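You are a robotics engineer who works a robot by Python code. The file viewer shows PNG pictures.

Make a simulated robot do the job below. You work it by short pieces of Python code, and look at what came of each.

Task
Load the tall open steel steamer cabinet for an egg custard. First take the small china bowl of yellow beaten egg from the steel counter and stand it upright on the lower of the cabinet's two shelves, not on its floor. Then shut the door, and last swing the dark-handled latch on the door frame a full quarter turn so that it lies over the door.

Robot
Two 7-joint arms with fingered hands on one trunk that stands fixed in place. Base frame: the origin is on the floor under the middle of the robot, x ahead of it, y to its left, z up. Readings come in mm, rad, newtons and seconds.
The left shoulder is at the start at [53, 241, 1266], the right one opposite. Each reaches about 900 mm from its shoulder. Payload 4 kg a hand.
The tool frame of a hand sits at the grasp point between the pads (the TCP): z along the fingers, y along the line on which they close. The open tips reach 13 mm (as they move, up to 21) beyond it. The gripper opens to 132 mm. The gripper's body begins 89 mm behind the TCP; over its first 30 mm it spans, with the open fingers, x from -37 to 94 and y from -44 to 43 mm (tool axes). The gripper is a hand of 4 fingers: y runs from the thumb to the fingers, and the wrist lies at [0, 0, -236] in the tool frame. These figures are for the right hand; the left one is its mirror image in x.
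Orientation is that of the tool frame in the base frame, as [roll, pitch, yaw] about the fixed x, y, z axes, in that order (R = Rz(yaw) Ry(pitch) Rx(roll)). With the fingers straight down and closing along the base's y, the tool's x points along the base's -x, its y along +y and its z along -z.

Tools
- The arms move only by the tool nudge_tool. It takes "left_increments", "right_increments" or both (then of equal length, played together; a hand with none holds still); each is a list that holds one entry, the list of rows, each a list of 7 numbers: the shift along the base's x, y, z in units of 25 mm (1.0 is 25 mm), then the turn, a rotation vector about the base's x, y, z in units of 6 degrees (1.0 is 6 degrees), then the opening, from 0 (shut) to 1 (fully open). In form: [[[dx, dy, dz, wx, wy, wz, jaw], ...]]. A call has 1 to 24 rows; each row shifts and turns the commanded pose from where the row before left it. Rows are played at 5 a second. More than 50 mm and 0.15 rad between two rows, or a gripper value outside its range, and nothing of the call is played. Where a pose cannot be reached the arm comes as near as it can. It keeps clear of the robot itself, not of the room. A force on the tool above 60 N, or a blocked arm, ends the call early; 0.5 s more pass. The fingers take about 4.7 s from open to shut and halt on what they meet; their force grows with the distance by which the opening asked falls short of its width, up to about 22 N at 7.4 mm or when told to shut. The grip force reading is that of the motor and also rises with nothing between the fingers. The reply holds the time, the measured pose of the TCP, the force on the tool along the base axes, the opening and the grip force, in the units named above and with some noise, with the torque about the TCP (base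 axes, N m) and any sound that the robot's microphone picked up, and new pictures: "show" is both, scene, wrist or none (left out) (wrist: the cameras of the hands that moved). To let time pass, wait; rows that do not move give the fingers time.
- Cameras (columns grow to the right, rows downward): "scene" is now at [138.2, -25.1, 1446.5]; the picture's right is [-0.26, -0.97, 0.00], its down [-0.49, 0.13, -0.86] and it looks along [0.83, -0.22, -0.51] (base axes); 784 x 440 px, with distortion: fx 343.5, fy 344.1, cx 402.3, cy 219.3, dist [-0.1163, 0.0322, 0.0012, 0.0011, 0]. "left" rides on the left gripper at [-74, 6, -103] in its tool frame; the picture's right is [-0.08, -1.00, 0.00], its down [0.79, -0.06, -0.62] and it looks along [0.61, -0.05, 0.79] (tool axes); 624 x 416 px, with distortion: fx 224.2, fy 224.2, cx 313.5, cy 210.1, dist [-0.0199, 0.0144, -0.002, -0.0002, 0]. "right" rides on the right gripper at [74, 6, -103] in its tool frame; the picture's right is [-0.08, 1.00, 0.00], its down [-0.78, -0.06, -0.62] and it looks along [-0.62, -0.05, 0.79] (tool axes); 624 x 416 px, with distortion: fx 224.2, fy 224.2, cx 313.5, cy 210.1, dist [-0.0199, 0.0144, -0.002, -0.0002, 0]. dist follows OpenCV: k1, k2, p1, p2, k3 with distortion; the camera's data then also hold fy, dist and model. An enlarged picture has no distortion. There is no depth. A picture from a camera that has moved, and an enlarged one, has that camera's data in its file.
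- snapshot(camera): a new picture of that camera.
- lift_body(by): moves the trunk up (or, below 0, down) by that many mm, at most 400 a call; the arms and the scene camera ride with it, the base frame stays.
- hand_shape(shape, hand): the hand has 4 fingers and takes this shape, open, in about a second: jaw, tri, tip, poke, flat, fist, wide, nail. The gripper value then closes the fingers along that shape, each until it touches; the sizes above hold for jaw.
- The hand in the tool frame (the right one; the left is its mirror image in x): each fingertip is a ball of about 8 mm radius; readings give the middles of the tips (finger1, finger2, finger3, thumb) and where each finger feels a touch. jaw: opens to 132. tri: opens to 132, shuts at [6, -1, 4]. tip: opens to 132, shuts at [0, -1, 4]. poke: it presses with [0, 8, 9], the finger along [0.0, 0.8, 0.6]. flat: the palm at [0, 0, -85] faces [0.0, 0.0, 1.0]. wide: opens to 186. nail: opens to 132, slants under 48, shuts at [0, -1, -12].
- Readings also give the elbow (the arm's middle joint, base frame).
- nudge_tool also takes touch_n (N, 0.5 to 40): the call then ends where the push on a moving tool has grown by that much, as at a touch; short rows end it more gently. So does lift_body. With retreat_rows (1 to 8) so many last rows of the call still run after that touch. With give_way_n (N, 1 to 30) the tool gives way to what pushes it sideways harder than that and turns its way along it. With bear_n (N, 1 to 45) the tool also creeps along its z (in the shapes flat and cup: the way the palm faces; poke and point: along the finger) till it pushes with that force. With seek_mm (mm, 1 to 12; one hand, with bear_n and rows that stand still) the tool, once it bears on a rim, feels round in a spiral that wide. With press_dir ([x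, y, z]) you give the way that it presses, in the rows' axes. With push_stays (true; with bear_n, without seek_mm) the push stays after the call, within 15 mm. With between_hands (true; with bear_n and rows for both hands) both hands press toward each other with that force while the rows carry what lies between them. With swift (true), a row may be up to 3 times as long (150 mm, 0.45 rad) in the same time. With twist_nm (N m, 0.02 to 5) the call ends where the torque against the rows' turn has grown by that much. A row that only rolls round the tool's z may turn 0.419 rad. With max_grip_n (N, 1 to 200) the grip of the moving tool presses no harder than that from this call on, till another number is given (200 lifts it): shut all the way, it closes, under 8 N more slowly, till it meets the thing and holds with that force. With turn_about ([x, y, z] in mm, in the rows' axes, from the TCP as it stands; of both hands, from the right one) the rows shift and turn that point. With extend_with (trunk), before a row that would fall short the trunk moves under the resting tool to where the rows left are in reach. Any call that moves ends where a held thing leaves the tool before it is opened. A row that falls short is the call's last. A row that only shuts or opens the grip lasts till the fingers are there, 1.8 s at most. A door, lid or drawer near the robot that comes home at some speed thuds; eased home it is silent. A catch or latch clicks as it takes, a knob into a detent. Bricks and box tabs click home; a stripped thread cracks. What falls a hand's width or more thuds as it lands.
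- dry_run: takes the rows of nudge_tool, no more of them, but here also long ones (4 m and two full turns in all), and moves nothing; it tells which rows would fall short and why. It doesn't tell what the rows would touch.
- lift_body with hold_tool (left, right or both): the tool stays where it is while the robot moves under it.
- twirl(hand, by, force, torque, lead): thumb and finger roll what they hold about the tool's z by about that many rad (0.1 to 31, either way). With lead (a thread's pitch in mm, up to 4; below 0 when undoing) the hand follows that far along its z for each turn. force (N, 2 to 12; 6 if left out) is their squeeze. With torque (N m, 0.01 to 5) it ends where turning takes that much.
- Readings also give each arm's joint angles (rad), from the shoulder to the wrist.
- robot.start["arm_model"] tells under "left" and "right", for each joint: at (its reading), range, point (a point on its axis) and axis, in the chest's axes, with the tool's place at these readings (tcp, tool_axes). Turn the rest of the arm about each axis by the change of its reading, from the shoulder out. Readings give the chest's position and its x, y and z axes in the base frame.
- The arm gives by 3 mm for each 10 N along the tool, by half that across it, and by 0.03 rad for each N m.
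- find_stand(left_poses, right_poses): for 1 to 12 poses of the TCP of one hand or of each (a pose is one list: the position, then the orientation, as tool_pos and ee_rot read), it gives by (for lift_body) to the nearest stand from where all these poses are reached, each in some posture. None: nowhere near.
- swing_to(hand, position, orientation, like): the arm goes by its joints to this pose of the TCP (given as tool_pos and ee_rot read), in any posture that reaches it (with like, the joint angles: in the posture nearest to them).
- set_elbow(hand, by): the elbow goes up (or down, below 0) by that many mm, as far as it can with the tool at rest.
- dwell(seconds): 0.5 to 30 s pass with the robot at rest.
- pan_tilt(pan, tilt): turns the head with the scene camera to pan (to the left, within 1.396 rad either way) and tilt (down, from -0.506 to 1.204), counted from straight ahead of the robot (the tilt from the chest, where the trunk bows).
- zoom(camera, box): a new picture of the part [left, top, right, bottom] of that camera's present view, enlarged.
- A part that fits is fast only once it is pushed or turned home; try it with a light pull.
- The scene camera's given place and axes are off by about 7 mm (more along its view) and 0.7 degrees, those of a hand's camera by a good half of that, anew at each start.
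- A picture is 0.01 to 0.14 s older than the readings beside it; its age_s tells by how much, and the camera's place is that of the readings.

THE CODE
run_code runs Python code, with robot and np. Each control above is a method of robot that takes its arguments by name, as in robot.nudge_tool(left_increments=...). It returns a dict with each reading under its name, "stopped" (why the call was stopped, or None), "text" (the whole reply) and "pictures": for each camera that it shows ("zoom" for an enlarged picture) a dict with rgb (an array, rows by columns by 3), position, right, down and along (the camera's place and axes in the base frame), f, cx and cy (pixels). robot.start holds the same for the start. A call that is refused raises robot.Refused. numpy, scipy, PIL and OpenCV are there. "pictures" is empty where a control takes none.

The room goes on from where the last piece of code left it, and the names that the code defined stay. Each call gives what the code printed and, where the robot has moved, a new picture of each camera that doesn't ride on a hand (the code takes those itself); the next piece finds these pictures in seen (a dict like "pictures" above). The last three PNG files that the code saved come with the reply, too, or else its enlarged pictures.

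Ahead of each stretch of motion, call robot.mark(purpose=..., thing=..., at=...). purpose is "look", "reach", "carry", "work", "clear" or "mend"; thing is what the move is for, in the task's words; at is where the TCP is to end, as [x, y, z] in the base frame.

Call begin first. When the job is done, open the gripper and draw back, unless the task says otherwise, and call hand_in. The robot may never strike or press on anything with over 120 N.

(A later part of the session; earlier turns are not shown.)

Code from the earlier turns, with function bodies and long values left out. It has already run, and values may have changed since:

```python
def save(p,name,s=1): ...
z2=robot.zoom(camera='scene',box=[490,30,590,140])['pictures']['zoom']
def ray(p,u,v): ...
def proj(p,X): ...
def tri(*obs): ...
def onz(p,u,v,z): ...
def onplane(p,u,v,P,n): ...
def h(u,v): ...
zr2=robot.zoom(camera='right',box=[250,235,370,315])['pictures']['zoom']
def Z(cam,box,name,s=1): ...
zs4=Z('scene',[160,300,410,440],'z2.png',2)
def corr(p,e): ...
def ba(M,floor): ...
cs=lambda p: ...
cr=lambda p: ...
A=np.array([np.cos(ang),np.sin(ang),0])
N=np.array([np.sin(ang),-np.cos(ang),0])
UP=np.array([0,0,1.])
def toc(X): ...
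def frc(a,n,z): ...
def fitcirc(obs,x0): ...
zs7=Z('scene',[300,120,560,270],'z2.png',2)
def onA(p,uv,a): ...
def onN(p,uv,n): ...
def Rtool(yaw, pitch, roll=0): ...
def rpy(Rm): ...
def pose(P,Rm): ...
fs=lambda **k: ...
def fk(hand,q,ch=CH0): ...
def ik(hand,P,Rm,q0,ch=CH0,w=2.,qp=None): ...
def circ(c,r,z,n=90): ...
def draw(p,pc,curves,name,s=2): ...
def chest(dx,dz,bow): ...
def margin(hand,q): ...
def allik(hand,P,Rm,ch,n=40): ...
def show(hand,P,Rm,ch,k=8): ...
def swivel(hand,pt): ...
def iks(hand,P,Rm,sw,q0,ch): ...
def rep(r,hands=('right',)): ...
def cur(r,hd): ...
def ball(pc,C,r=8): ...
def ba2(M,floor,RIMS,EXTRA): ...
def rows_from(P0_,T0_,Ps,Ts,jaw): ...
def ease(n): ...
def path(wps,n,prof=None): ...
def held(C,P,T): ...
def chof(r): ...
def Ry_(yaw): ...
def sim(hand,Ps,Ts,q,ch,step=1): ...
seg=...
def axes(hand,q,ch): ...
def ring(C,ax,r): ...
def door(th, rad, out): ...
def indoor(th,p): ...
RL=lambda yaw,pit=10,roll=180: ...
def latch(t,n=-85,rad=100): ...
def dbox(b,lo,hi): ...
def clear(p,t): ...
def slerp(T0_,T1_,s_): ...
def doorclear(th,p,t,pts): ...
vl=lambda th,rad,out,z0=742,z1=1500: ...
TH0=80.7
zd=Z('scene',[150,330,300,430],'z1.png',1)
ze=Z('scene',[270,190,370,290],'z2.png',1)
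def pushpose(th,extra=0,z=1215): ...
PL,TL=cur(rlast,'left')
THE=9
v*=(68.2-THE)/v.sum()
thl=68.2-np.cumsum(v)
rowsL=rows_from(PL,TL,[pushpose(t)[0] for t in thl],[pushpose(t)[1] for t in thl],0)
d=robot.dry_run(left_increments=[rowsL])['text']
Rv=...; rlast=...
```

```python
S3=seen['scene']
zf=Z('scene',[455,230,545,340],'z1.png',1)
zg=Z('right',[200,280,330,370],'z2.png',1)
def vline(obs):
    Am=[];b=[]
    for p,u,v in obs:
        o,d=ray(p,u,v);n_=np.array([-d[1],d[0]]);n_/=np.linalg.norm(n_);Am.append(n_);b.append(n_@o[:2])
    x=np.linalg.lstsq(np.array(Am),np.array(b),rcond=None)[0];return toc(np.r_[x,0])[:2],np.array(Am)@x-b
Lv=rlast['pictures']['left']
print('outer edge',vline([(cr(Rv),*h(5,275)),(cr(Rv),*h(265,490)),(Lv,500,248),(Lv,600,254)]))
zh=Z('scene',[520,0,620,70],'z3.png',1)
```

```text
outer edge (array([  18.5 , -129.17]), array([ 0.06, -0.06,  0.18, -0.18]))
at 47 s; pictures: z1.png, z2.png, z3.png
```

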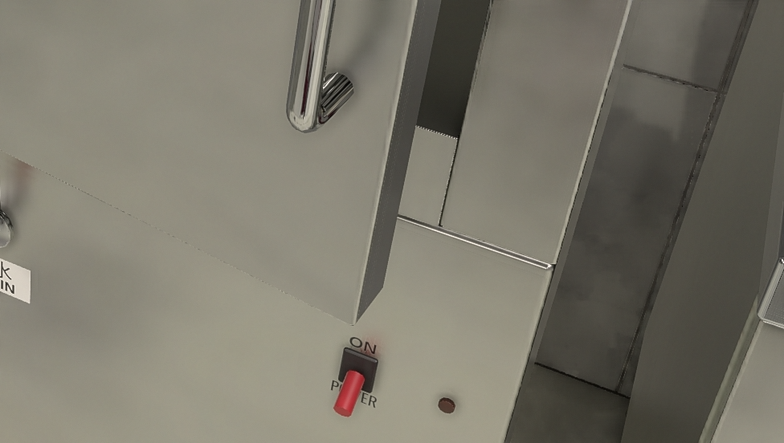

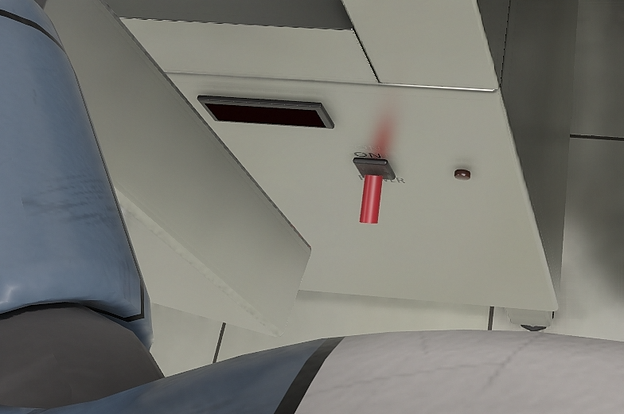

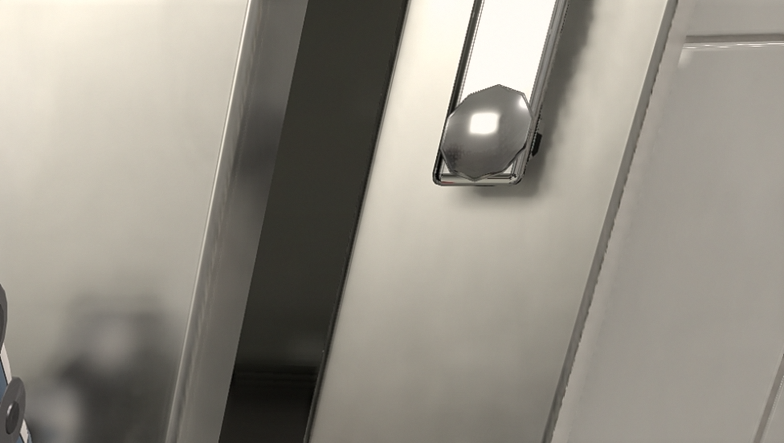

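```python
CH=chof(rlast);P,T=cur(rlast,'right');PL,TL=cur(rlast,'left')
Rp=Rtool(-42,0.5)
Pa,Ta=path([(P,T),(frc(-70,-165,1235),Rtool(-38,3)),(frc(30,-172,1270),Rtool(-39,1)),(frc(72,-162,1285),Rp),(frc(80,-147,1288),Rp)],14,0.8*ease(14)+0.2*np.arange(1,15)/14)
ns=-147+np.cumsum([6,6,7,9,10,10,9,8,6,4])
Ps=Pa+[frc(80,n,1288) for n in ns];Ts=Ta+[Rp]*len(ns)
qq=sim('right',Ps,Ts,rlast['right_joint angles'],CH,2)
rowsR=rows_from(P,T,Ps,Ts,np.clip(1-np.arange(1,25)*.045,.42,1))
PLe=frc(250,-500,1170)
PsL,TsL=path([(PL,TL),(frc(95,-240,1215),TL),(frc(170,-390,1195),Rtool(-48,5,90)),(PLe,Rtool(-45,10,90))],24,np.r_[ease(16),np.ones(8)])
rowsL=rows_from(PL,TL,PsL,TsL,np.clip(np.arange(1,25)*.05,0,1))
sim('left',PsL,TsL,rlast['left_joint angles'],CH,4)
print([round(float(np.linalg.norm(a-b))) for a,b in zip(Ps,PsL)])
d=robot.dry_run(left_increments=[rowsL],right_increments=[rowsR])['text'];print(d)
```

```text
[-135. -133. 1203.] [ 2.88  1.27  0.95  2.34  0.56  1.68 -0.06] 0.0 0.09 [ 208. -562. 1197.] [-160. -366. 1235.]
[-115. -147. 1214.] [ 2.86  1.19  0.97  2.34  0.57  1.72 -0.  ] 0.0 0.1 [ 223. -551. 1218.] [-141. -381. 1238.]
[ -79. -163. 1231.] [2.83 1.05 1.   2.3  0.59 1.76 0.07] 0.0 0.14 [ 251. -526. 1249.] [-108. -397. 1245.]
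[ -32. -169. 1249.] [2.78 0.88 1.04 2.19 0.62 1.78 0.13] 0.0 0.19 [ 285. -491. 1278.] [ -60. -404. 1257.]
[  18. -172. 1266.] [2.72 0.72 1.07 2.04 0.65 1.78 0.15] 0.0 0.23 [ 318. -449. 1298.] [  -7. -407. 1271.]
[  60. -167. 1281.] [2.67 0.58 1.09 1.86 0.67 1.78 0.14] 0.0 0.23 [ 345. -408. 1308.] [  44. -403. 1283.]
[  78. -154. 1287.] [2.65 0.54 1.09 1.75 0.67 1.74 0.12] 0.0 0.27 [ 356. -393. 1308.] [  65. -390. 1289.]
[  80. -141. 1288.] [2.64 0.54 1.08 1.71 0.66 1.71 0.11] 0.0 0.3 [ 358. -394. 1306.] [  68. -377. 1290.]
[  80. -128. 1288.] [2.63 0.55 1.07 1.68 0.64 1.67 0.1 ] 0.0 0.33 [ 359. -397. 1303.] [  68. -364. 1290.]
[  80. -109. 1288.] [2.62 0.55 1.06 1.64 0.63 1.63 0.08] 0.0 0.35 [ 360. -400. 1298.] [  68. -345. 1290.]
[  80.  -90. 1288.] [2.6  0.56 1.05 1.59 0.61 1.58 0.07] 0.0 0.36 [ 362. -402. 1294.] [  68. -326. 1290.]
[  80.  -76. 1288.] [2.59 0.57 1.05 1.55 0.6  1.54 0.06] 0.0 0.37 [ 364. -403. 1291.] [  68. -312. 1290.]
[  80.  -72. 1288.] [2.59 0.57 1.05 1.54 0.6  1.53 0.05] 0.0 0.38 [ 365. -403. 1290.] [  68. -308. 1290.]
[  61. -145. 1217.] [ 2.32 -0.16  1.28  1.15  0.26  0.33  1.9 ] 0.0 0.24 [ 431.  157. 1240.] [  86. -380. 1219.]
[  90. -229. 1215.] [2.36 0.12 1.32 1.57 0.19 0.48 1.91] 0.0 0.52 [ 434.  251. 1256.] [ 115. -464. 1218.]
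[ 157. -367. 1199.] [2.49 0.53 1.24 2.06 0.24 0.55 1.89] 0.0 0.46 [ 385.  389. 1274.] [ 172. -603. 1216.]
[ 228. -474. 1177.] [2.69 0.87 1.02 2.28 0.35 0.41 1.76] 0.0 0.24 [ 302.  487. 1266.] [ 232. -707. 1212.]
[ 250. -500. 1170.] [2.78 0.95 0.91 2.3  0.4  0.34 1.7 ] 0.0 0.18 [ 275.  506. 1263.] [ 250. -733. 1211.]
[ 250. -500. 1170.] [2.78 0.95 0.91 2.3  0.4  0.34 1.7 ] 0.0 0.18 [ 275.  506. 1263.] [ 250. -733. 1211.]
[ 250. -500. 1170.] [2.78 0.95 0.91 2.3  0.4  0.34 1.7 ] 0.0 0.18 [ 275.  506. 1263.] [ 250. -733. 1211.]
[197, 193, 187, 183, 182, 189, 202, 223, 249, 278, 309, 340, 371, 394, 411, 420, 426, 434, 442, 451, 459, 466, 472, 475]
every row is in reach
left fingertips at the last pose, as now bent (base frame): [[617.0, 85.0, 1166.0], [602.0, 68.0, 1162.0], [585.0, 52.0, 1166.0], [602.0, 68.0, 1176.0]]
right fingertips at the last pose, as now bent (base frame): [[734.0, -411.0, 1311.0], [735.0, -411.0, 1288.0], [735.0, -411.0, 1265.0], [833.0, -298.0, 1287.0]]
at 47 s; pictures: scene
```

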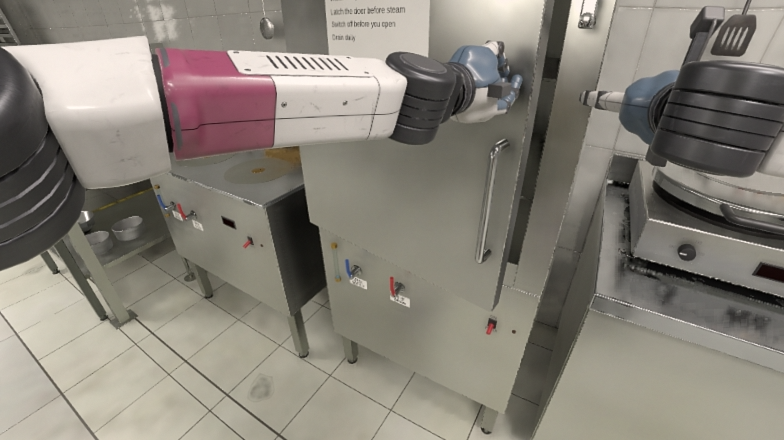

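```python
robot.mark(purpose='work',thing='cabinet door',at=frc(80,-56,1288).round().tolist())
r=robot.nudge_tool(left_increments=[rowsL],right_increments=[rowsR]);rep(r,('right',));rlast=r
if r['stopped'] is None and np.linalg.norm(r['right_force'])<8:
    stp=[float(x) for x in N*2.5/25]
    r=robot.nudge_tool(right_increments=[[stp+[0,0,0,.42]]*11],touch_n=8,show='both');rep(r);rlast=r
    save(r['pictures']['right'],'r1.png',2)
zi=Z('scene',[470,200,570,320],'z1.png',1)
```

```text
stopped: None clock 51.7
  right tool_pos [779.6, -351.4, 1288.4]
  right ee_rot [3.07, -1.559, -0.658]
  right force [0.0, -0.7, 0.2]
  right ft_torque [-0.03, -0.01, 0.01]
  right width 55.0
  right grasp_force 0.0
  right fingertips [[22.9, 35.6, 4.7], [-0.3, 35.5, 5.1], [-22.7, 34.7, 4.4], [-0.1, -36.4, 3.5]]
  right joint angles [2.506, 0.602, 1.187, 1.539, 0.52, 1.574, -0.024]
  right elbow [373.2, -410.9, 1267.7]
  cab [  80.26  -73.19 1288.4 ]
  left joints allow a turn about the tool's z of [5.236, -2.443]
  right joints allow a turn about the tool's z of [3.84, -3.491]
  trunk travel left (down, up) [-118.0, 233.0]
  chest position [106.4, -0.4, 1106.3]
  chest axes [[0.9547, 0.0, -0.2975], [0.0, 1.0, 0.0001], [0.2975, -0.0001, 0.9547]]
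  head pan, tilt [-0.262, 0.534]
  heard click
stopped: stopped in row 8 (right hand): the force on the tool changed by as much as was asked; the commanded pose now lies on the row's line, as far along as the tool got clock 53.7
  right tool_pos [787.9, -359.5, 1286.3]
  right ee_rot [3.008, -1.564, -0.602]
  right force [-2.1, 2.1, 0.2]
  right ft_torque [-0.04, -0.06, -0.12]
  right width 55.3
  right grasp_force 0.0
  right fingertips [[22.8, 36.0, 5.1], [-0.3, 35.5, 5.1], [-22.7, 34.7, 4.4], [-0.1, -36.4, 3.5]]
  right joint angles [2.498, 0.602, 1.178, 1.508, 0.511, 1.546, -0.028]
  right elbow [373.1, -412.1, 1268.7]
  cab [  80.4   -61.59 1286.3 ]
  right_touch [[24.9, 35.8, 13.4], None, None, None]
  right joints allow a turn about the tool's z of [3.84, -3.491]
  trunk travel left (down, up) [-117.0, 234.0]
  chest position [106.2, 0.1, 1106.3]
  chest axes [[0.9548, -0.0001, -0.2973], [0.0, 1.0, -0.0004], [0.2973, 0.0004, 0.9548]]
  head pan, tilt [-0.262, 0.534]
  stopped in row 8 (right hand) the force on the tool changed by as much as was asked; the commanded pose now lies on the row's line, as far along as the tool got
at 54 s; pictures: scene, r1.png, z1.png
```

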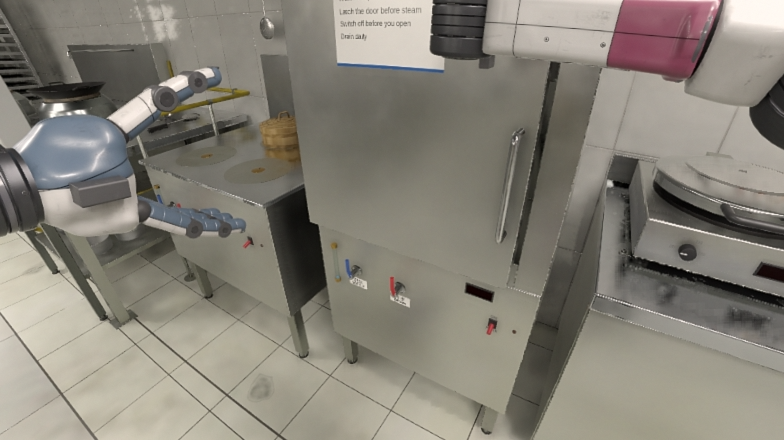

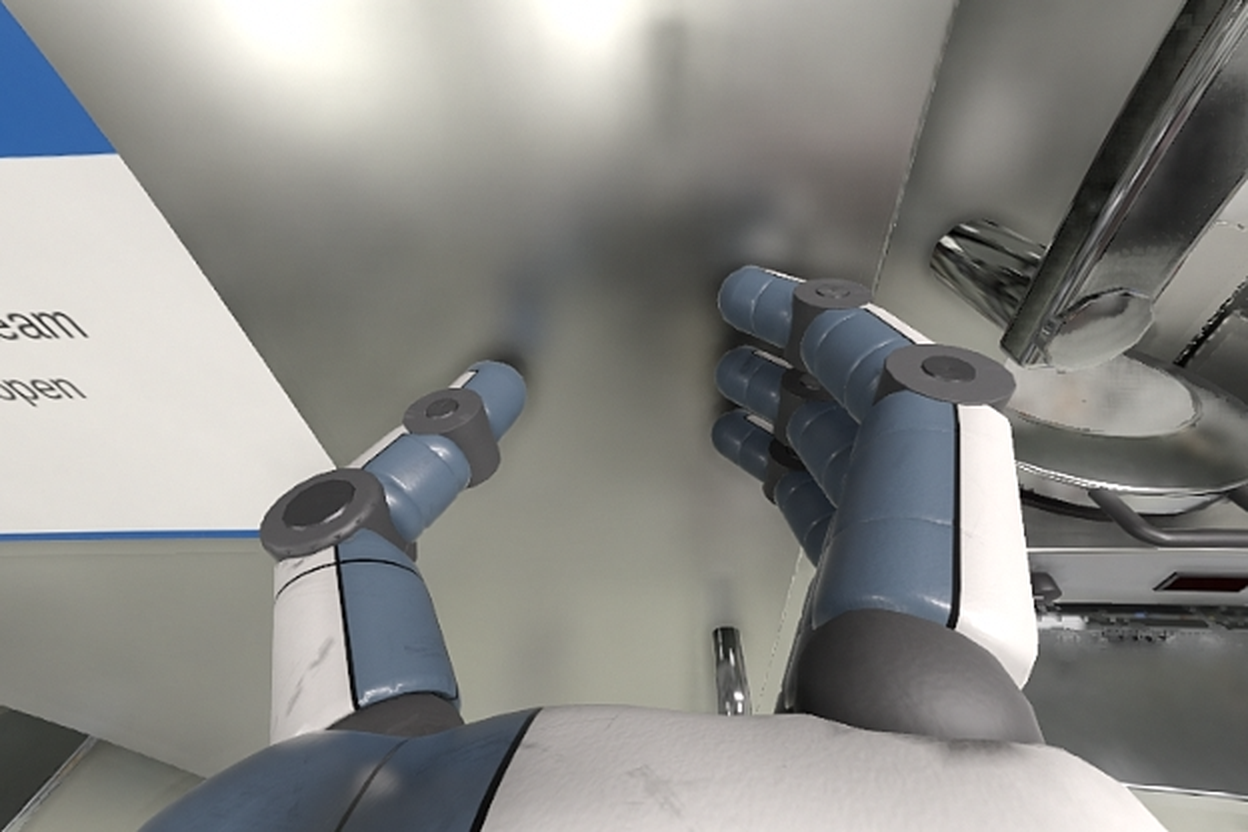

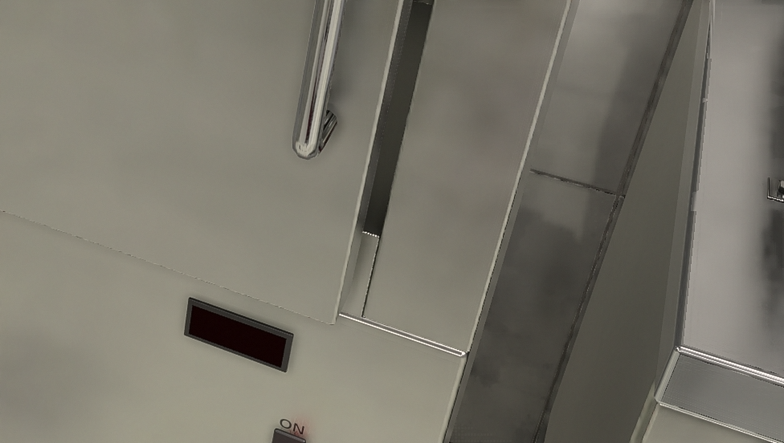

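```python
R7=rlast['pictures']['right']
print('edge',vline([(cs(zi),402,5),(cs(zi),335,320),(cr(R7),*h(955,8)),(cr(R7),*h(876,285))]))
Xp,res=tri((cs(z2),341,342),(cr(zr2),290,68),(cs(zh),486,132),(cr(R7),*h(1106,329)));print('pivot',toc(Xp),res)
print('bar back-left edge',vline([(cr(R7),*h(1003,343)),(cr(R7),*h(1185,5)),(cs(zh),434,175),(cs(zh),472,5)]))
zj=Z('scene',[300,205,400,275],'z1.png',1)
zk=Z('right',[440,60,624,200],'z2.png',2)
print(toc(onz(cs(zi),334,324,742)),toc(onz(cs(zi),3,211,742)))
```

```text
edge (array([  8.51, -41.5 ]), array([ 0.01, -0.01, -0.  ,  0.  ]))
pivot [ -37.35  -62.43 1299.75] [1.0, 0.1, 1.1, 2.1]
bar back-left edge (array([-25.46, -50.81]), array([ 0.11, -0.12,  0.39, -0.39]))
[  8.18 -44.72 742.  ] [248.76 -46.96 742.  ]
at 54 s; pictures: z1.png, z2.png
```

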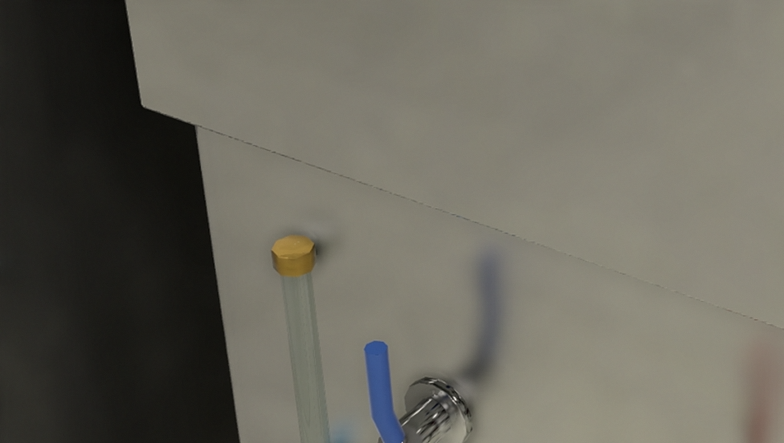

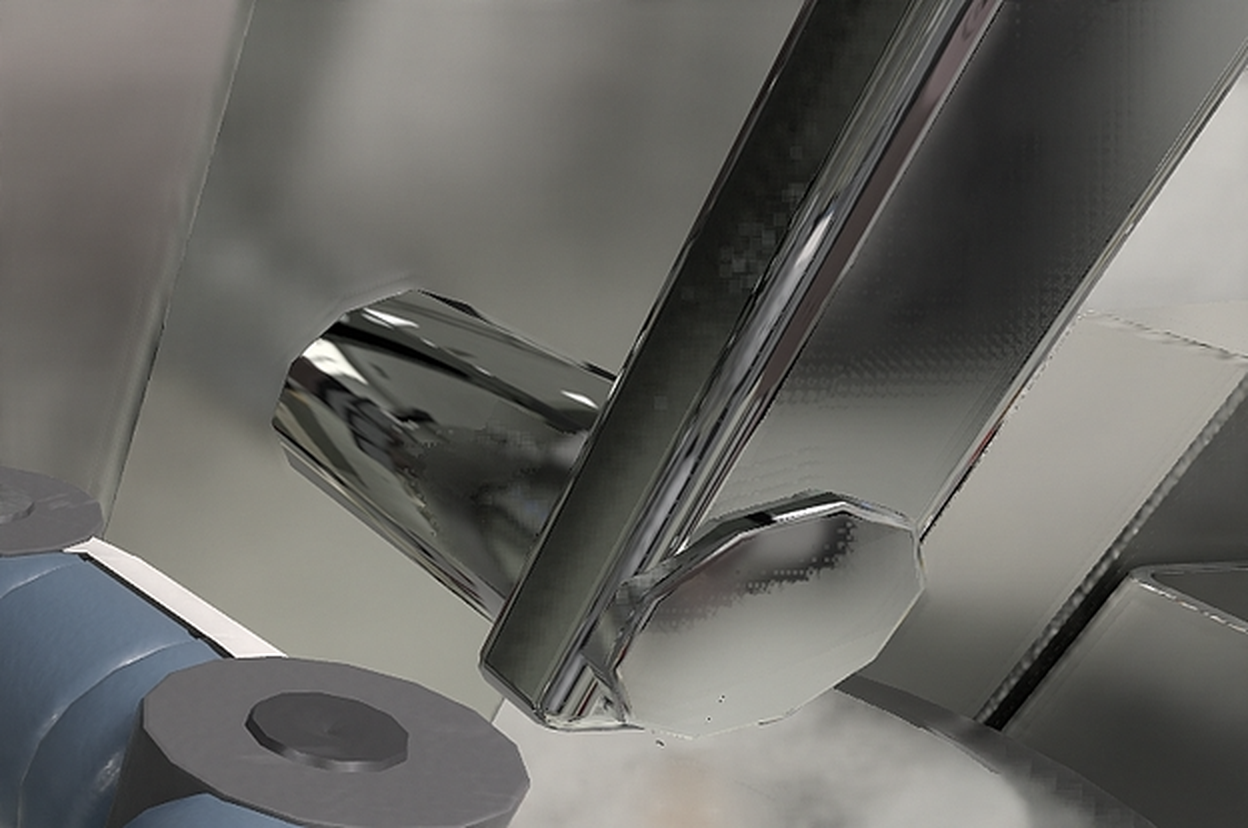

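```python
print('door hinge end',toc(onz(cs(zj),143,106,742)))
P,T=cur(rlast,'right');PV=np.array([-36.8,1299.3])
Ps,Ts=path([(P,T),(frc(76,-110,1312),Rp),(frc(40,-140,1365),Rtool(-43,0)),(frc(-18,-142,1393),Rtool(-44,0)),latch(0,-130)],12)
qq=sim('right',Ps+[latch(t)[0] for t in range(0,91,15)],Ts+[latch(t)[1] for t in range(0,91,15)],rlast['right_joint angles'],chof(rlast),3)
rowsR=rows_from(P,T,Ps,Ts,.42)
d=robot.dry_run(right_increments=[rows_from(P,T,Ps+[latch(t)[0] for t in range(0,91,15)],Ts+[latch(t)[1] for t in range(0,91,15)],.42)])['text'];print(d)
if d.startswith('every row'):
    robot.mark(purpose='reach',thing='dark-handled latch',at=latch(0,-88)[0].round().tolist())
    r=robot.nudge_tool(right_increments=[rowsR],show='wrist');rep(r);rlast=r
    R8=r['pictures']['right']
    draw(R8,cr(R8),[ring(latch(0,-111.6)[0],N,11),ring(latch(0,-59)[0],N,11),ring(latch(0,-62,0)[0],N,10)],'r1.png')
    zi2=Z('scene',[470,200,570,320],'z1.png',1)
```

```text
door hinge end [612.32 -47.04 742.  ]
[  80.  -65. 1288.] [ 2.5   0.6   1.18  1.51  0.51  1.56 -0.03] 0.0 0.45 [ 374. -411. 1267.] [  69. -302. 1289.]
[  76. -109. 1311.] [ 2.56  0.59  1.21  1.6   0.57  1.66 -0.04] 0.0 0.35 [ 365. -407. 1284.] [  64. -345. 1313.]
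[  34. -140. 1370.] [ 2.69  0.63  1.26  1.67  0.63  1.73 -0.14] 0.0 0.27 [ 334. -421. 1308.] [  26. -377. 1370.]
[ -25. -139. 1396.] [ 2.78  0.75  1.27  1.75  0.66  1.75 -0.22] 0.0 0.19 [ 299. -454. 1308.] [ -28. -376. 1396.]
[ -37.  -85. 1399.] [ 2.75  0.79  1.24  1.63  0.61  1.61 -0.27] 0.0 0.22 [ 301. -464. 1296.] [ -37. -321. 1399.]
[  34.  -85. 1370.] [ 2.74  0.59  1.06  1.51  0.69  1.55 -0.88] 0.0 0.22 [ 330. -410. 1321.] [  34. -321. 1370.]
[  63.  -85. 1299.] [ 2.74  0.5   0.86  1.57  0.74  1.52 -1.42] 0.0 0.23 [ 343. -384. 1326.] [  63. -321. 1299.]
every row is in reach
right fingertips at the last pose, as now bent (base frame): [[780.0, -344.0, 1337.0], [764.0, -360.0, 1337.0], [747.0, -377.0, 1336.0], [762.0, -359.0, 1264.0]]
stopped: None clock 56.6
  right tool_pos [658.4, -394.0, 1400.4]
  right ee_rot [1.579, -1.567, 0.788]
  right force [-0.4, -0.4, -0.2]
  right ft_torque [-0.02, 0.0, -0.02]
  right width 55.5
  right grasp_force 0.1
  right fingertips [[23.0, 35.2, 4.6], [-0.3, 35.5, 5.1], [-22.7, 34.7, 4.4], [-0.1, -36.4, 3.5]]
  right joint angles [2.806, 0.778, 1.241, 1.749, 0.661, 1.714, -0.243]
  right elbow [292.9, -460.9, 1306.2]
  cab [ -35.57 -128.76 1400.4 ]
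  right joints allow a turn about the tool's z of [4.014, -2.793]
  trunk travel left (down, up) [-117.0, 234.0]
  chest position [106.4, -0.2, 1106.2]
  chest axes [[0.9547, -0.0001, -0.2975], [0.0, 1.0, -0.0001], [0.2975, 0.0001, 0.9547]]
  head pan, tilt [-0.262, 0.534]
at 57 s; pictures: scene, r1.png, z1.png
```

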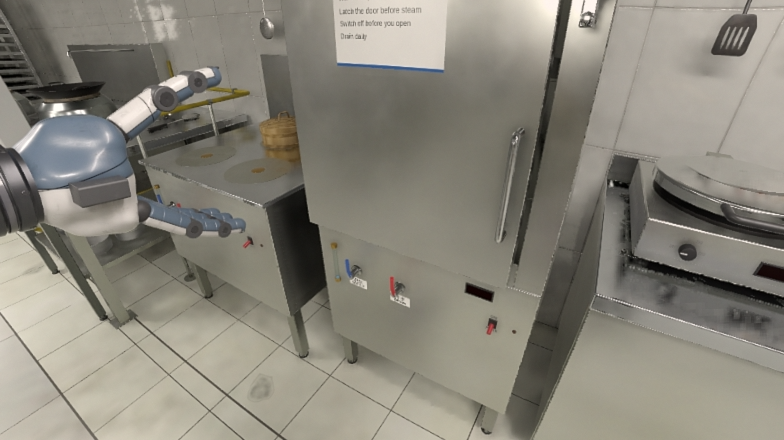

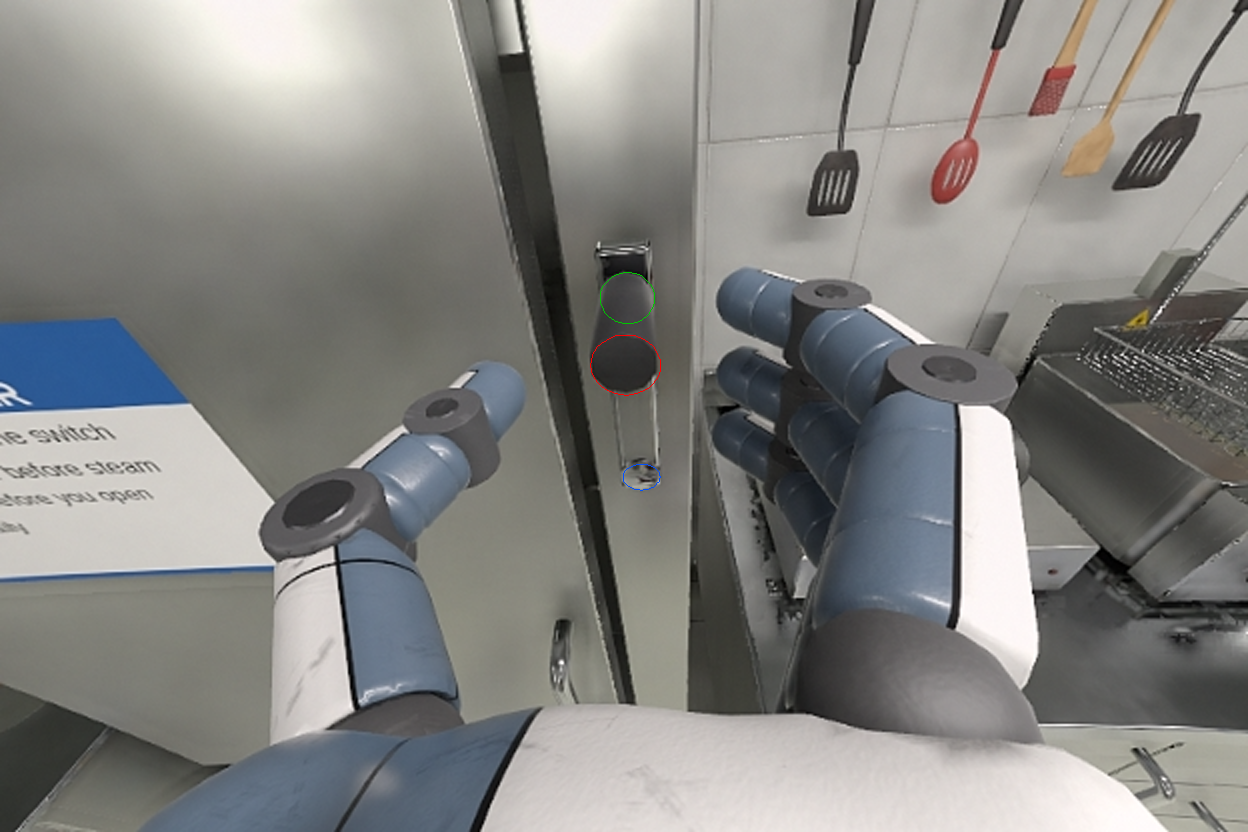

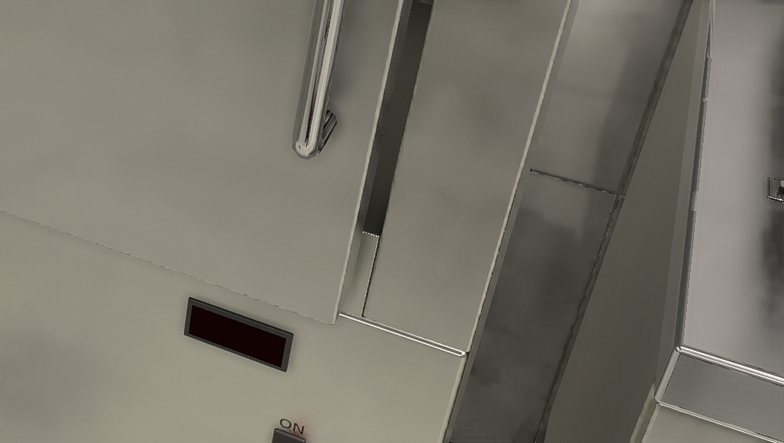

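```python
P,T=cur(rlast,'right');PV=np.array([-36.5,1300.])
Ps,Ts=path([(P,T),latch(0,-88)],6)
robot.mark(purpose='reach',thing='dark-handled latch',at=Ps[-1].round().tolist())
r=robot.nudge_tool(right_increments=[rows_from(P,T,Ps,Ts,[.42,.40,.37,.33,.29,.25])+[[0,0,0,0,0,0,0]]],max_grip_n=12,show='wrist');rep(r);rlast=r
save(r['pictures']['right'],'r1.png',2)
```

```text
stopped: None clock 60.2
  right tool_pos [687.2, -425.4, 1401.8]
  right ee_rot [1.641, -1.567, 0.707]
  right force [4.0, 1.3, 1.4]
  right ft_torque [0.02, -0.02, -0.04]
  right width 12.6
  right grasp_force 11.9
  right fingertips [[23.5, 1.6, 2.3], [-0.2, 16.0, 5.0], [-23.0, 0.6, 3.6], [-0.3, -19.3, 2.8]]
  right joint angles [2.775, 0.782, 1.211, 1.641, 0.627, 1.618, -0.269]
  right elbow [296.5, -463.4, 1300.1]
  cab [ -37.41  -86.2  1401.8 ]
  right_touch [None, [-1.3, 10.2, 5.3], None, [-1.0, -12.5, 3.0]]
  right joints allow a turn about the tool's z of [4.014, -2.793]
  trunk travel left (down, up) [-117.0, 234.0]
  chest position [106.9, -0.1, 1106.2]
  chest axes [[0.9546, 0.0, -0.298], [0.0, 1.0, -0.0002], [0.298, 0.0002, 0.9546]]
  head pan, tilt [-0.262, 0.534]
at 60 s; pictures: scene, r1.png
```

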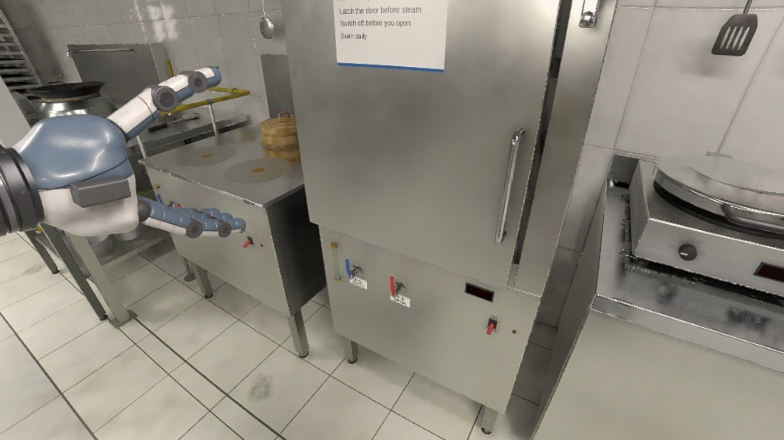

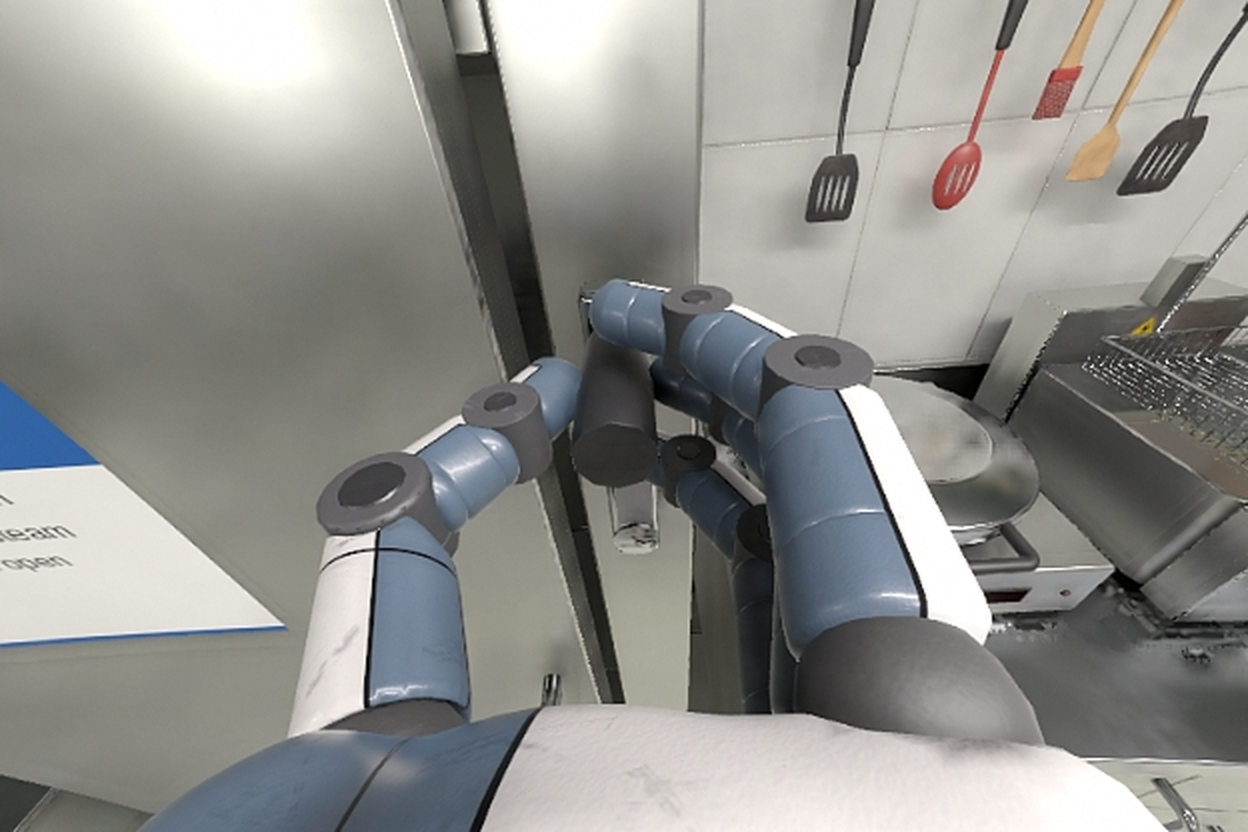

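```python
P,T=cur(rlast,'right')
off=1.1*A-101.3*UP
an=np.diff(np.r_[0,90*(0.85*ease(20)+0.15*np.arange(1,21)/20)])
rowsR=[[0,0,0]+[float(x) for x in -N*a/6]+[0] for a in an]
robot.mark(purpose='work',thing='dark-handled latch',at=latch(90,-87,101)[0].round().tolist())
r=robot.nudge_tool(right_increments=[rowsR],turn_about=[float(x) for x in off],show='both');rep(r);rlast=r
R9=r['pictures']['right']
print('force cab',np.array(r['right_force'])@np.array([A,N,UP]).T)
draw(R9,cr(R9),[ring(latch(90,-111.6)[0],N,11),ring(latch(0,-62,0)[0],N,10),seg((-48,-59,1311),(78,-59,1311)),seg((-48,-59,1289),(78,-59,1289))],'r1.png')
zm=Z('scene',[490,0,620,70],'z1.png',2)
```

```text
stopped: None clock 64.6
  right tool_pos [757.9, -353.5, 1300.0]
  right ee_rot [1.567, -0.001, 0.785]
  right force [-1.4, 0.5, 2.1]
  right ft_torque [0.01, -0.03, 0.02]
  right width 9.3
  right grasp_force 11.8
  right fingertips [[22.2, -0.3, 2.7], [-0.7, 18.0, 5.4], [-23.5, -0.7, 2.3], [0.1, -16.5, 3.3]]
  right joint angles [2.747, 0.494, 0.855, 1.578, 0.742, 1.529, -1.415]
  right elbow [342.9, -384.8, 1326.3]
  cab [  63.43  -87.04 1300.  ]
  right_touch [None, [-0.8, 13.8, 5.4], None, [-0.7, -8.5, 4.1]]
  right joints allow a turn about the tool's z of [5.411, -1.745]
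  trunk travel left (down, up) [-117.0, 234.0]
  chest position [106.1, -0.1, 1106.2]
  chest axes [[0.9548, -0.0001, -0.2974], [0.0, 1.0, -0.0002], [0.2974, 0.0002, 0.9548]]
  head pan, tilt [-0.262, 0.534]
force cab [-0.64 -1.34  2.1 ]
at 65 s; pictures: scene, r1.png, z1.png
```

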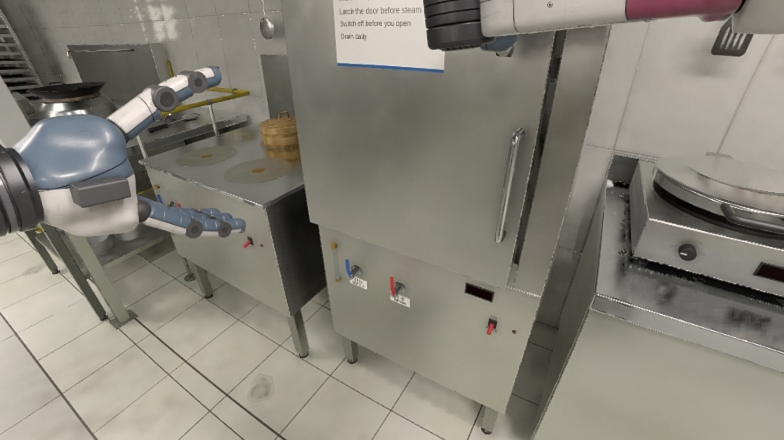

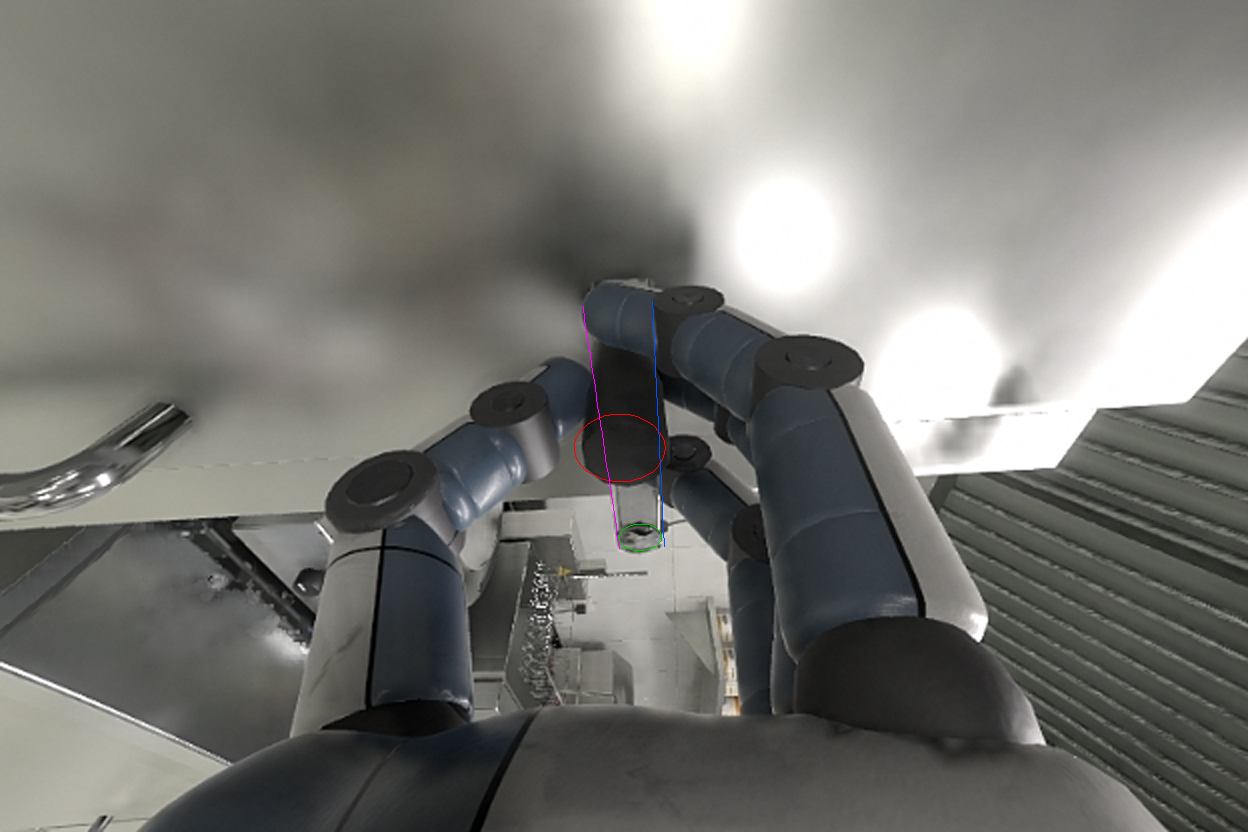

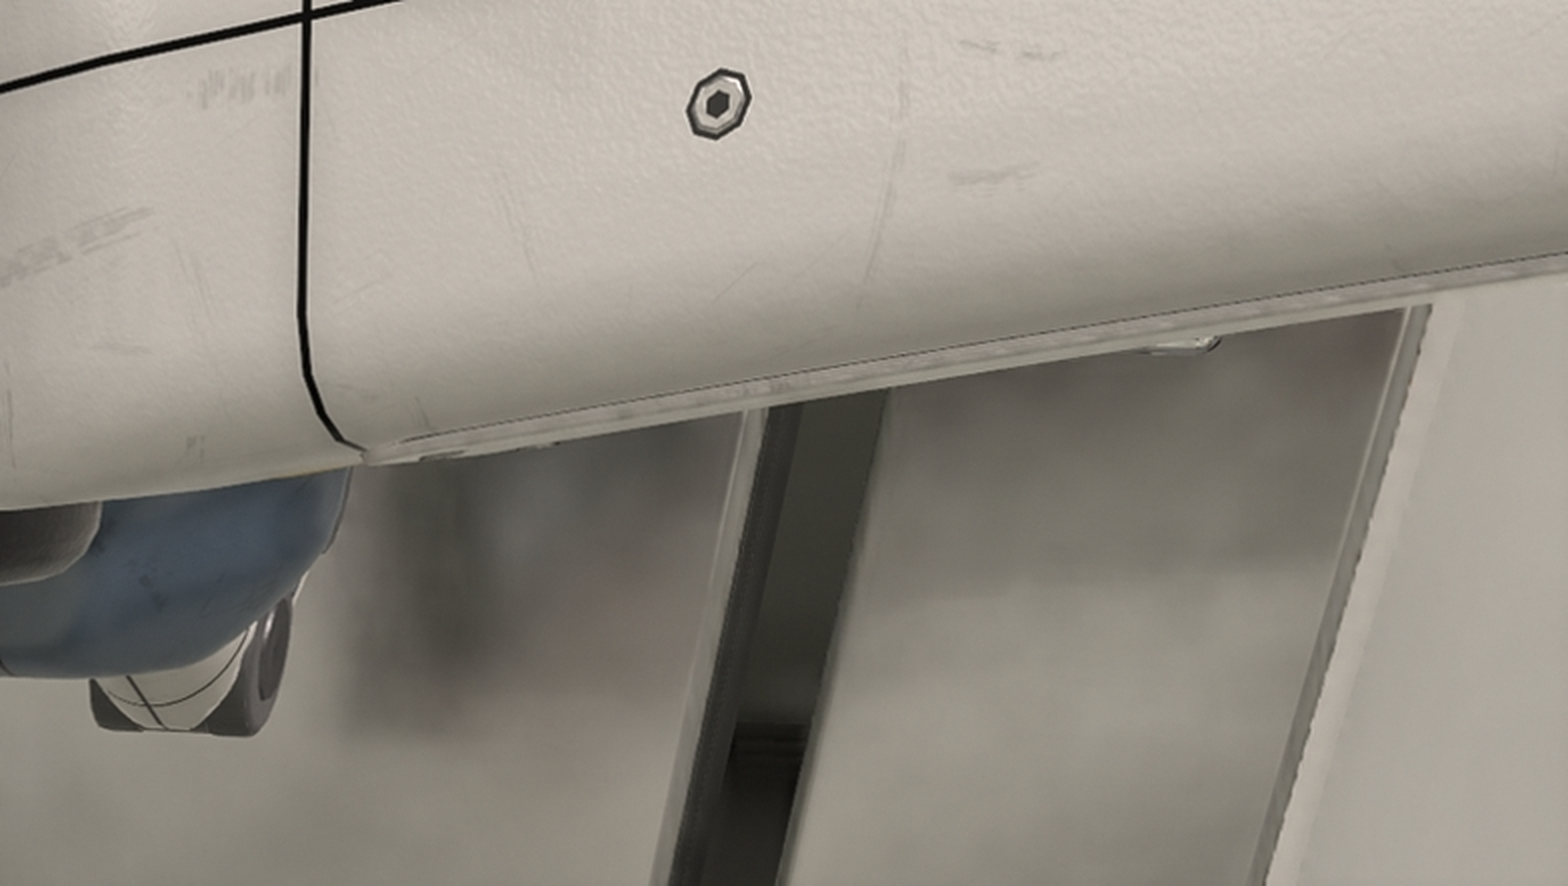

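```python
P,T=cur(rlast,'right')
off=-100*A
robot.mark(purpose='work',thing='dark-handled latch',at=latch(92,-87)[0].round().tolist())
r=robot.nudge_tool(right_increments=[[[0,0,0]+[float(x) for x in -N*0.8/6]+[0]]*4],turn_about=[float(x) for x in off],touch_n=5,show='wrist');rep(r);rlast=r
R9=r['pictures']['right']
print('force cab',np.array(r['right_force'])@np.array([A,N,UP]).T)
zn=Z('right',[250,125,380,290],'z1.png',2)
draw(zn,cr(zn),[ring(latch(90,-111.6)[0],N,11),ring(latch(0,-62,0)[0],N,10),seg((-48,-59,1311),(78,-59,1311)),seg((-48,-59,1289),(78,-59,1289))],'z1.png')
```

```text
stopped: stopped in row 4 (right hand): the force on the tool changed by as much as was asked; the commanded pose now lies on the row's line, as far along as the tool got clock 66.1
  right tool_pos [757.4, -352.5, 1298.2]
  right ee_rot [1.562, 0.042, 0.785]
  right force [-1.2, -0.7, 2.8]
  right ft_torque [0.0, -0.01, 0.02]
  right width 8.4
  right grasp_force 11.8
  right fingertips [[22.2, -0.3, 2.7], [-0.7, 18.0, 5.4], [-23.5, -0.7, 2.3], [-0.8, -15.8, 3.9]]
  right joint angles [2.751, 0.49, 0.84, 1.587, 0.738, 1.525, -1.442]
  right elbow [343.4, -386.0, 1329.4]
  cab [  63.78  -88.11 1298.2 ]
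  right_touch [None, [-1.3, 12.6, 5.4], None, [-1.4, -9.1, 2.7]]
  right joints allow a turn about the tool's z of [5.411, -1.745]
  trunk travel left (down, up) [-117.0, 234.0]
  chest position [106.2, -0.2, 1106.2]
  chest axes [[0.9547, 0.0, -0.2975], [0.0, 1.0, -0.0001], [0.2975, 0.0001, 0.9547]]
  head pan, tilt [-0.262, 0.534]
  stopped in row 4 (right hand) the force on the tool changed by as much as was asked; the commanded pose now lies on the row's line, as far along as the tool got
force cab [-1.34 -0.35  2.8 ]
at 66 s; pictures: scene, z1.png
```

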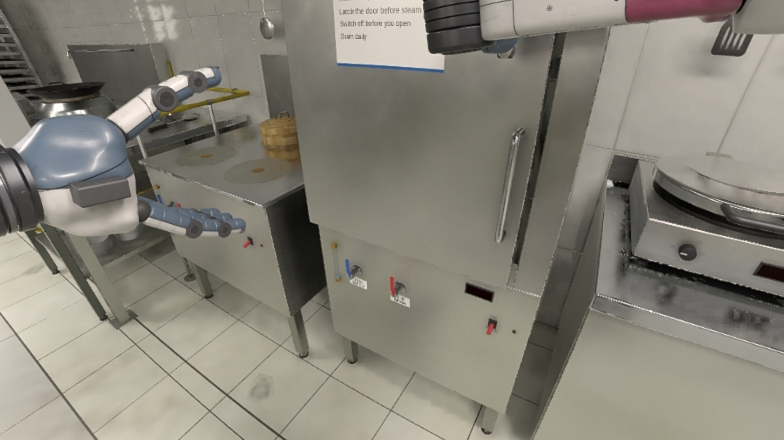

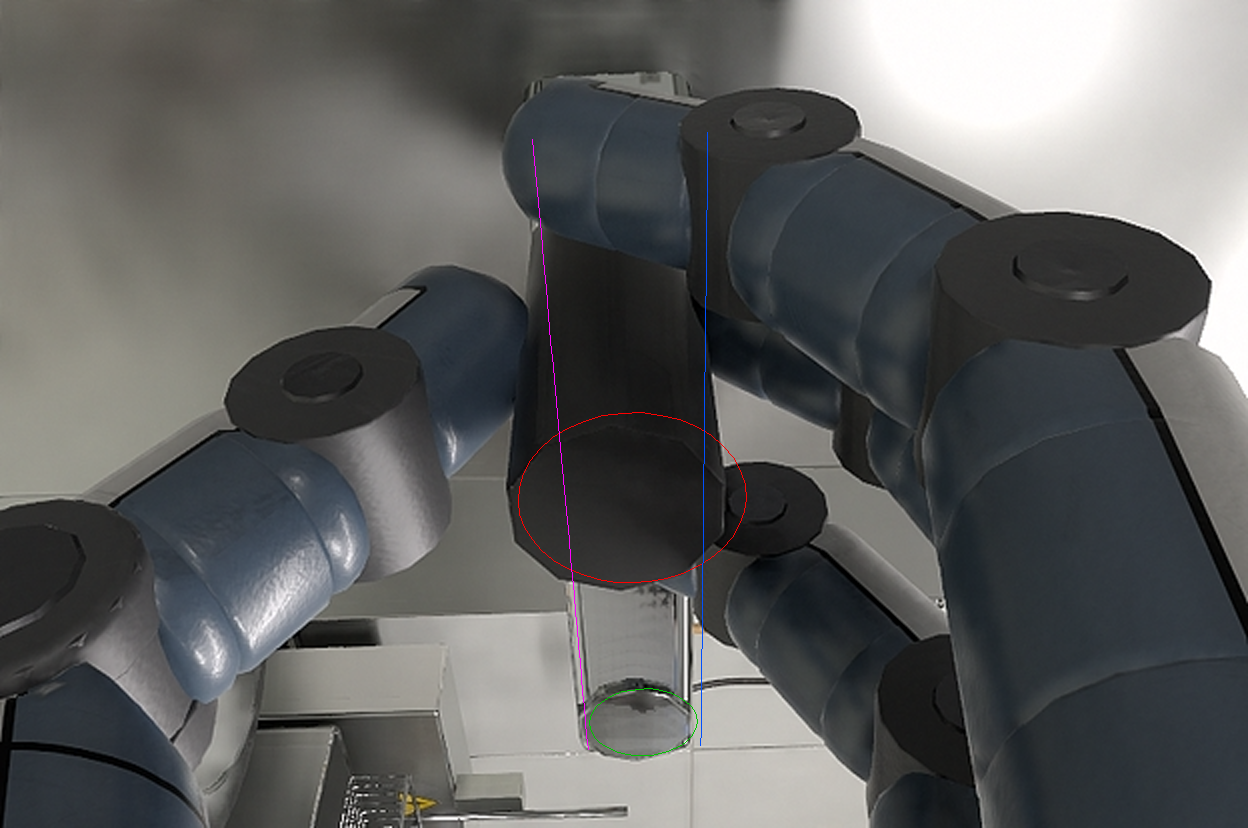

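```python
P,T=cur(rlast,'right')
Ps,Ts=path([(P,T),(frc(63,-140,1298),T),(frc(55,-215,1290),Rtool(-38,0,-90))],10)
rowsR=[[0,0,0,0,0,0,.42]]+rows_from(P,T,Ps,Ts,np.linspace(.5,1,10))
d=robot.dry_run(right_increments=[rowsR])['text'];print(d)
if d.startswith('every row'):
    robot.mark(purpose='clear',thing='dark-handled latch',at=Ps[-1].round().tolist())
    r=robot.nudge_tool(right_increments=[rowsR],show='wrist');rep(r);rlast=r;print(r['left_width'])
    R10=robot.snapshot(camera='right')['pictures']['right']
    cv_=[ring(latch(90,-111.6)[0],N,11),ring(latch(0,-62,0)[0],N,10),seg((-48,-59,1311),(78,-59,1311)),seg((-48,-59,1289),(78,-59,1289))]
    save(R10,'r1.png',2)
    uv=proj(cr(R10),np.vstack(cv_));lo=uv.min(0)-20;hi=uv.max(0)+20
    zo=Z('right',[int(lo[0]),int(lo[1]),int(hi[0]),int(hi[1])],'z1.png');draw(zo,cr(zo),cv_,'z1.png')
    zi3=Z('scene',[470,200,570,320],'z2.png',1)
```

```text
every row is in reach
right fingertips at the last pose, as now bent (base frame): [[679.0, -253.0, 1290.0], [667.0, -273.0, 1308.0], [650.0, -289.0, 1289.0], [664.0, -271.0, 1274.0]]
stopped: None clock 69.9
  right tool_pos [662.3, -268.4, 1288.7]
  right ee_rot [1.575, -0.002, 0.913]
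  right force [0.6, 0.5, 0.5]
  right ft_torque [-0.03, 0.02, -0.01]
  right width 131.6
  right grasp_force 0.1
  right fingertips [[23.5, 74.4, 5.2], [0.1, 73.5, 5.1], [-23.8, 73.7, 5.4], [-0.5, -74.6, 4.0]]
  right joint angles [2.89, 0.504, 0.941, 1.981, 0.85, 1.719, -1.285]
  right elbow [308.6, -387.0, 1359.5]
  cab [  56.   -214.82 1288.7 ]
  right joints allow a turn about the tool's z of [4.538, -1.745]
  trunk travel left (down, up) [-117.0, 234.0]
  chest position [106.6, -0.2, 1106.1]
  chest axes [[0.9546, 0.0, -0.298], [0.0, 1.0, -0.0001], [0.298, 0.0001, 0.9546]]
  head pan, tilt [-0.262, 0.534]
131.7
at 70 s; pictures: scene, r1.png, z1.png, z2.png
```

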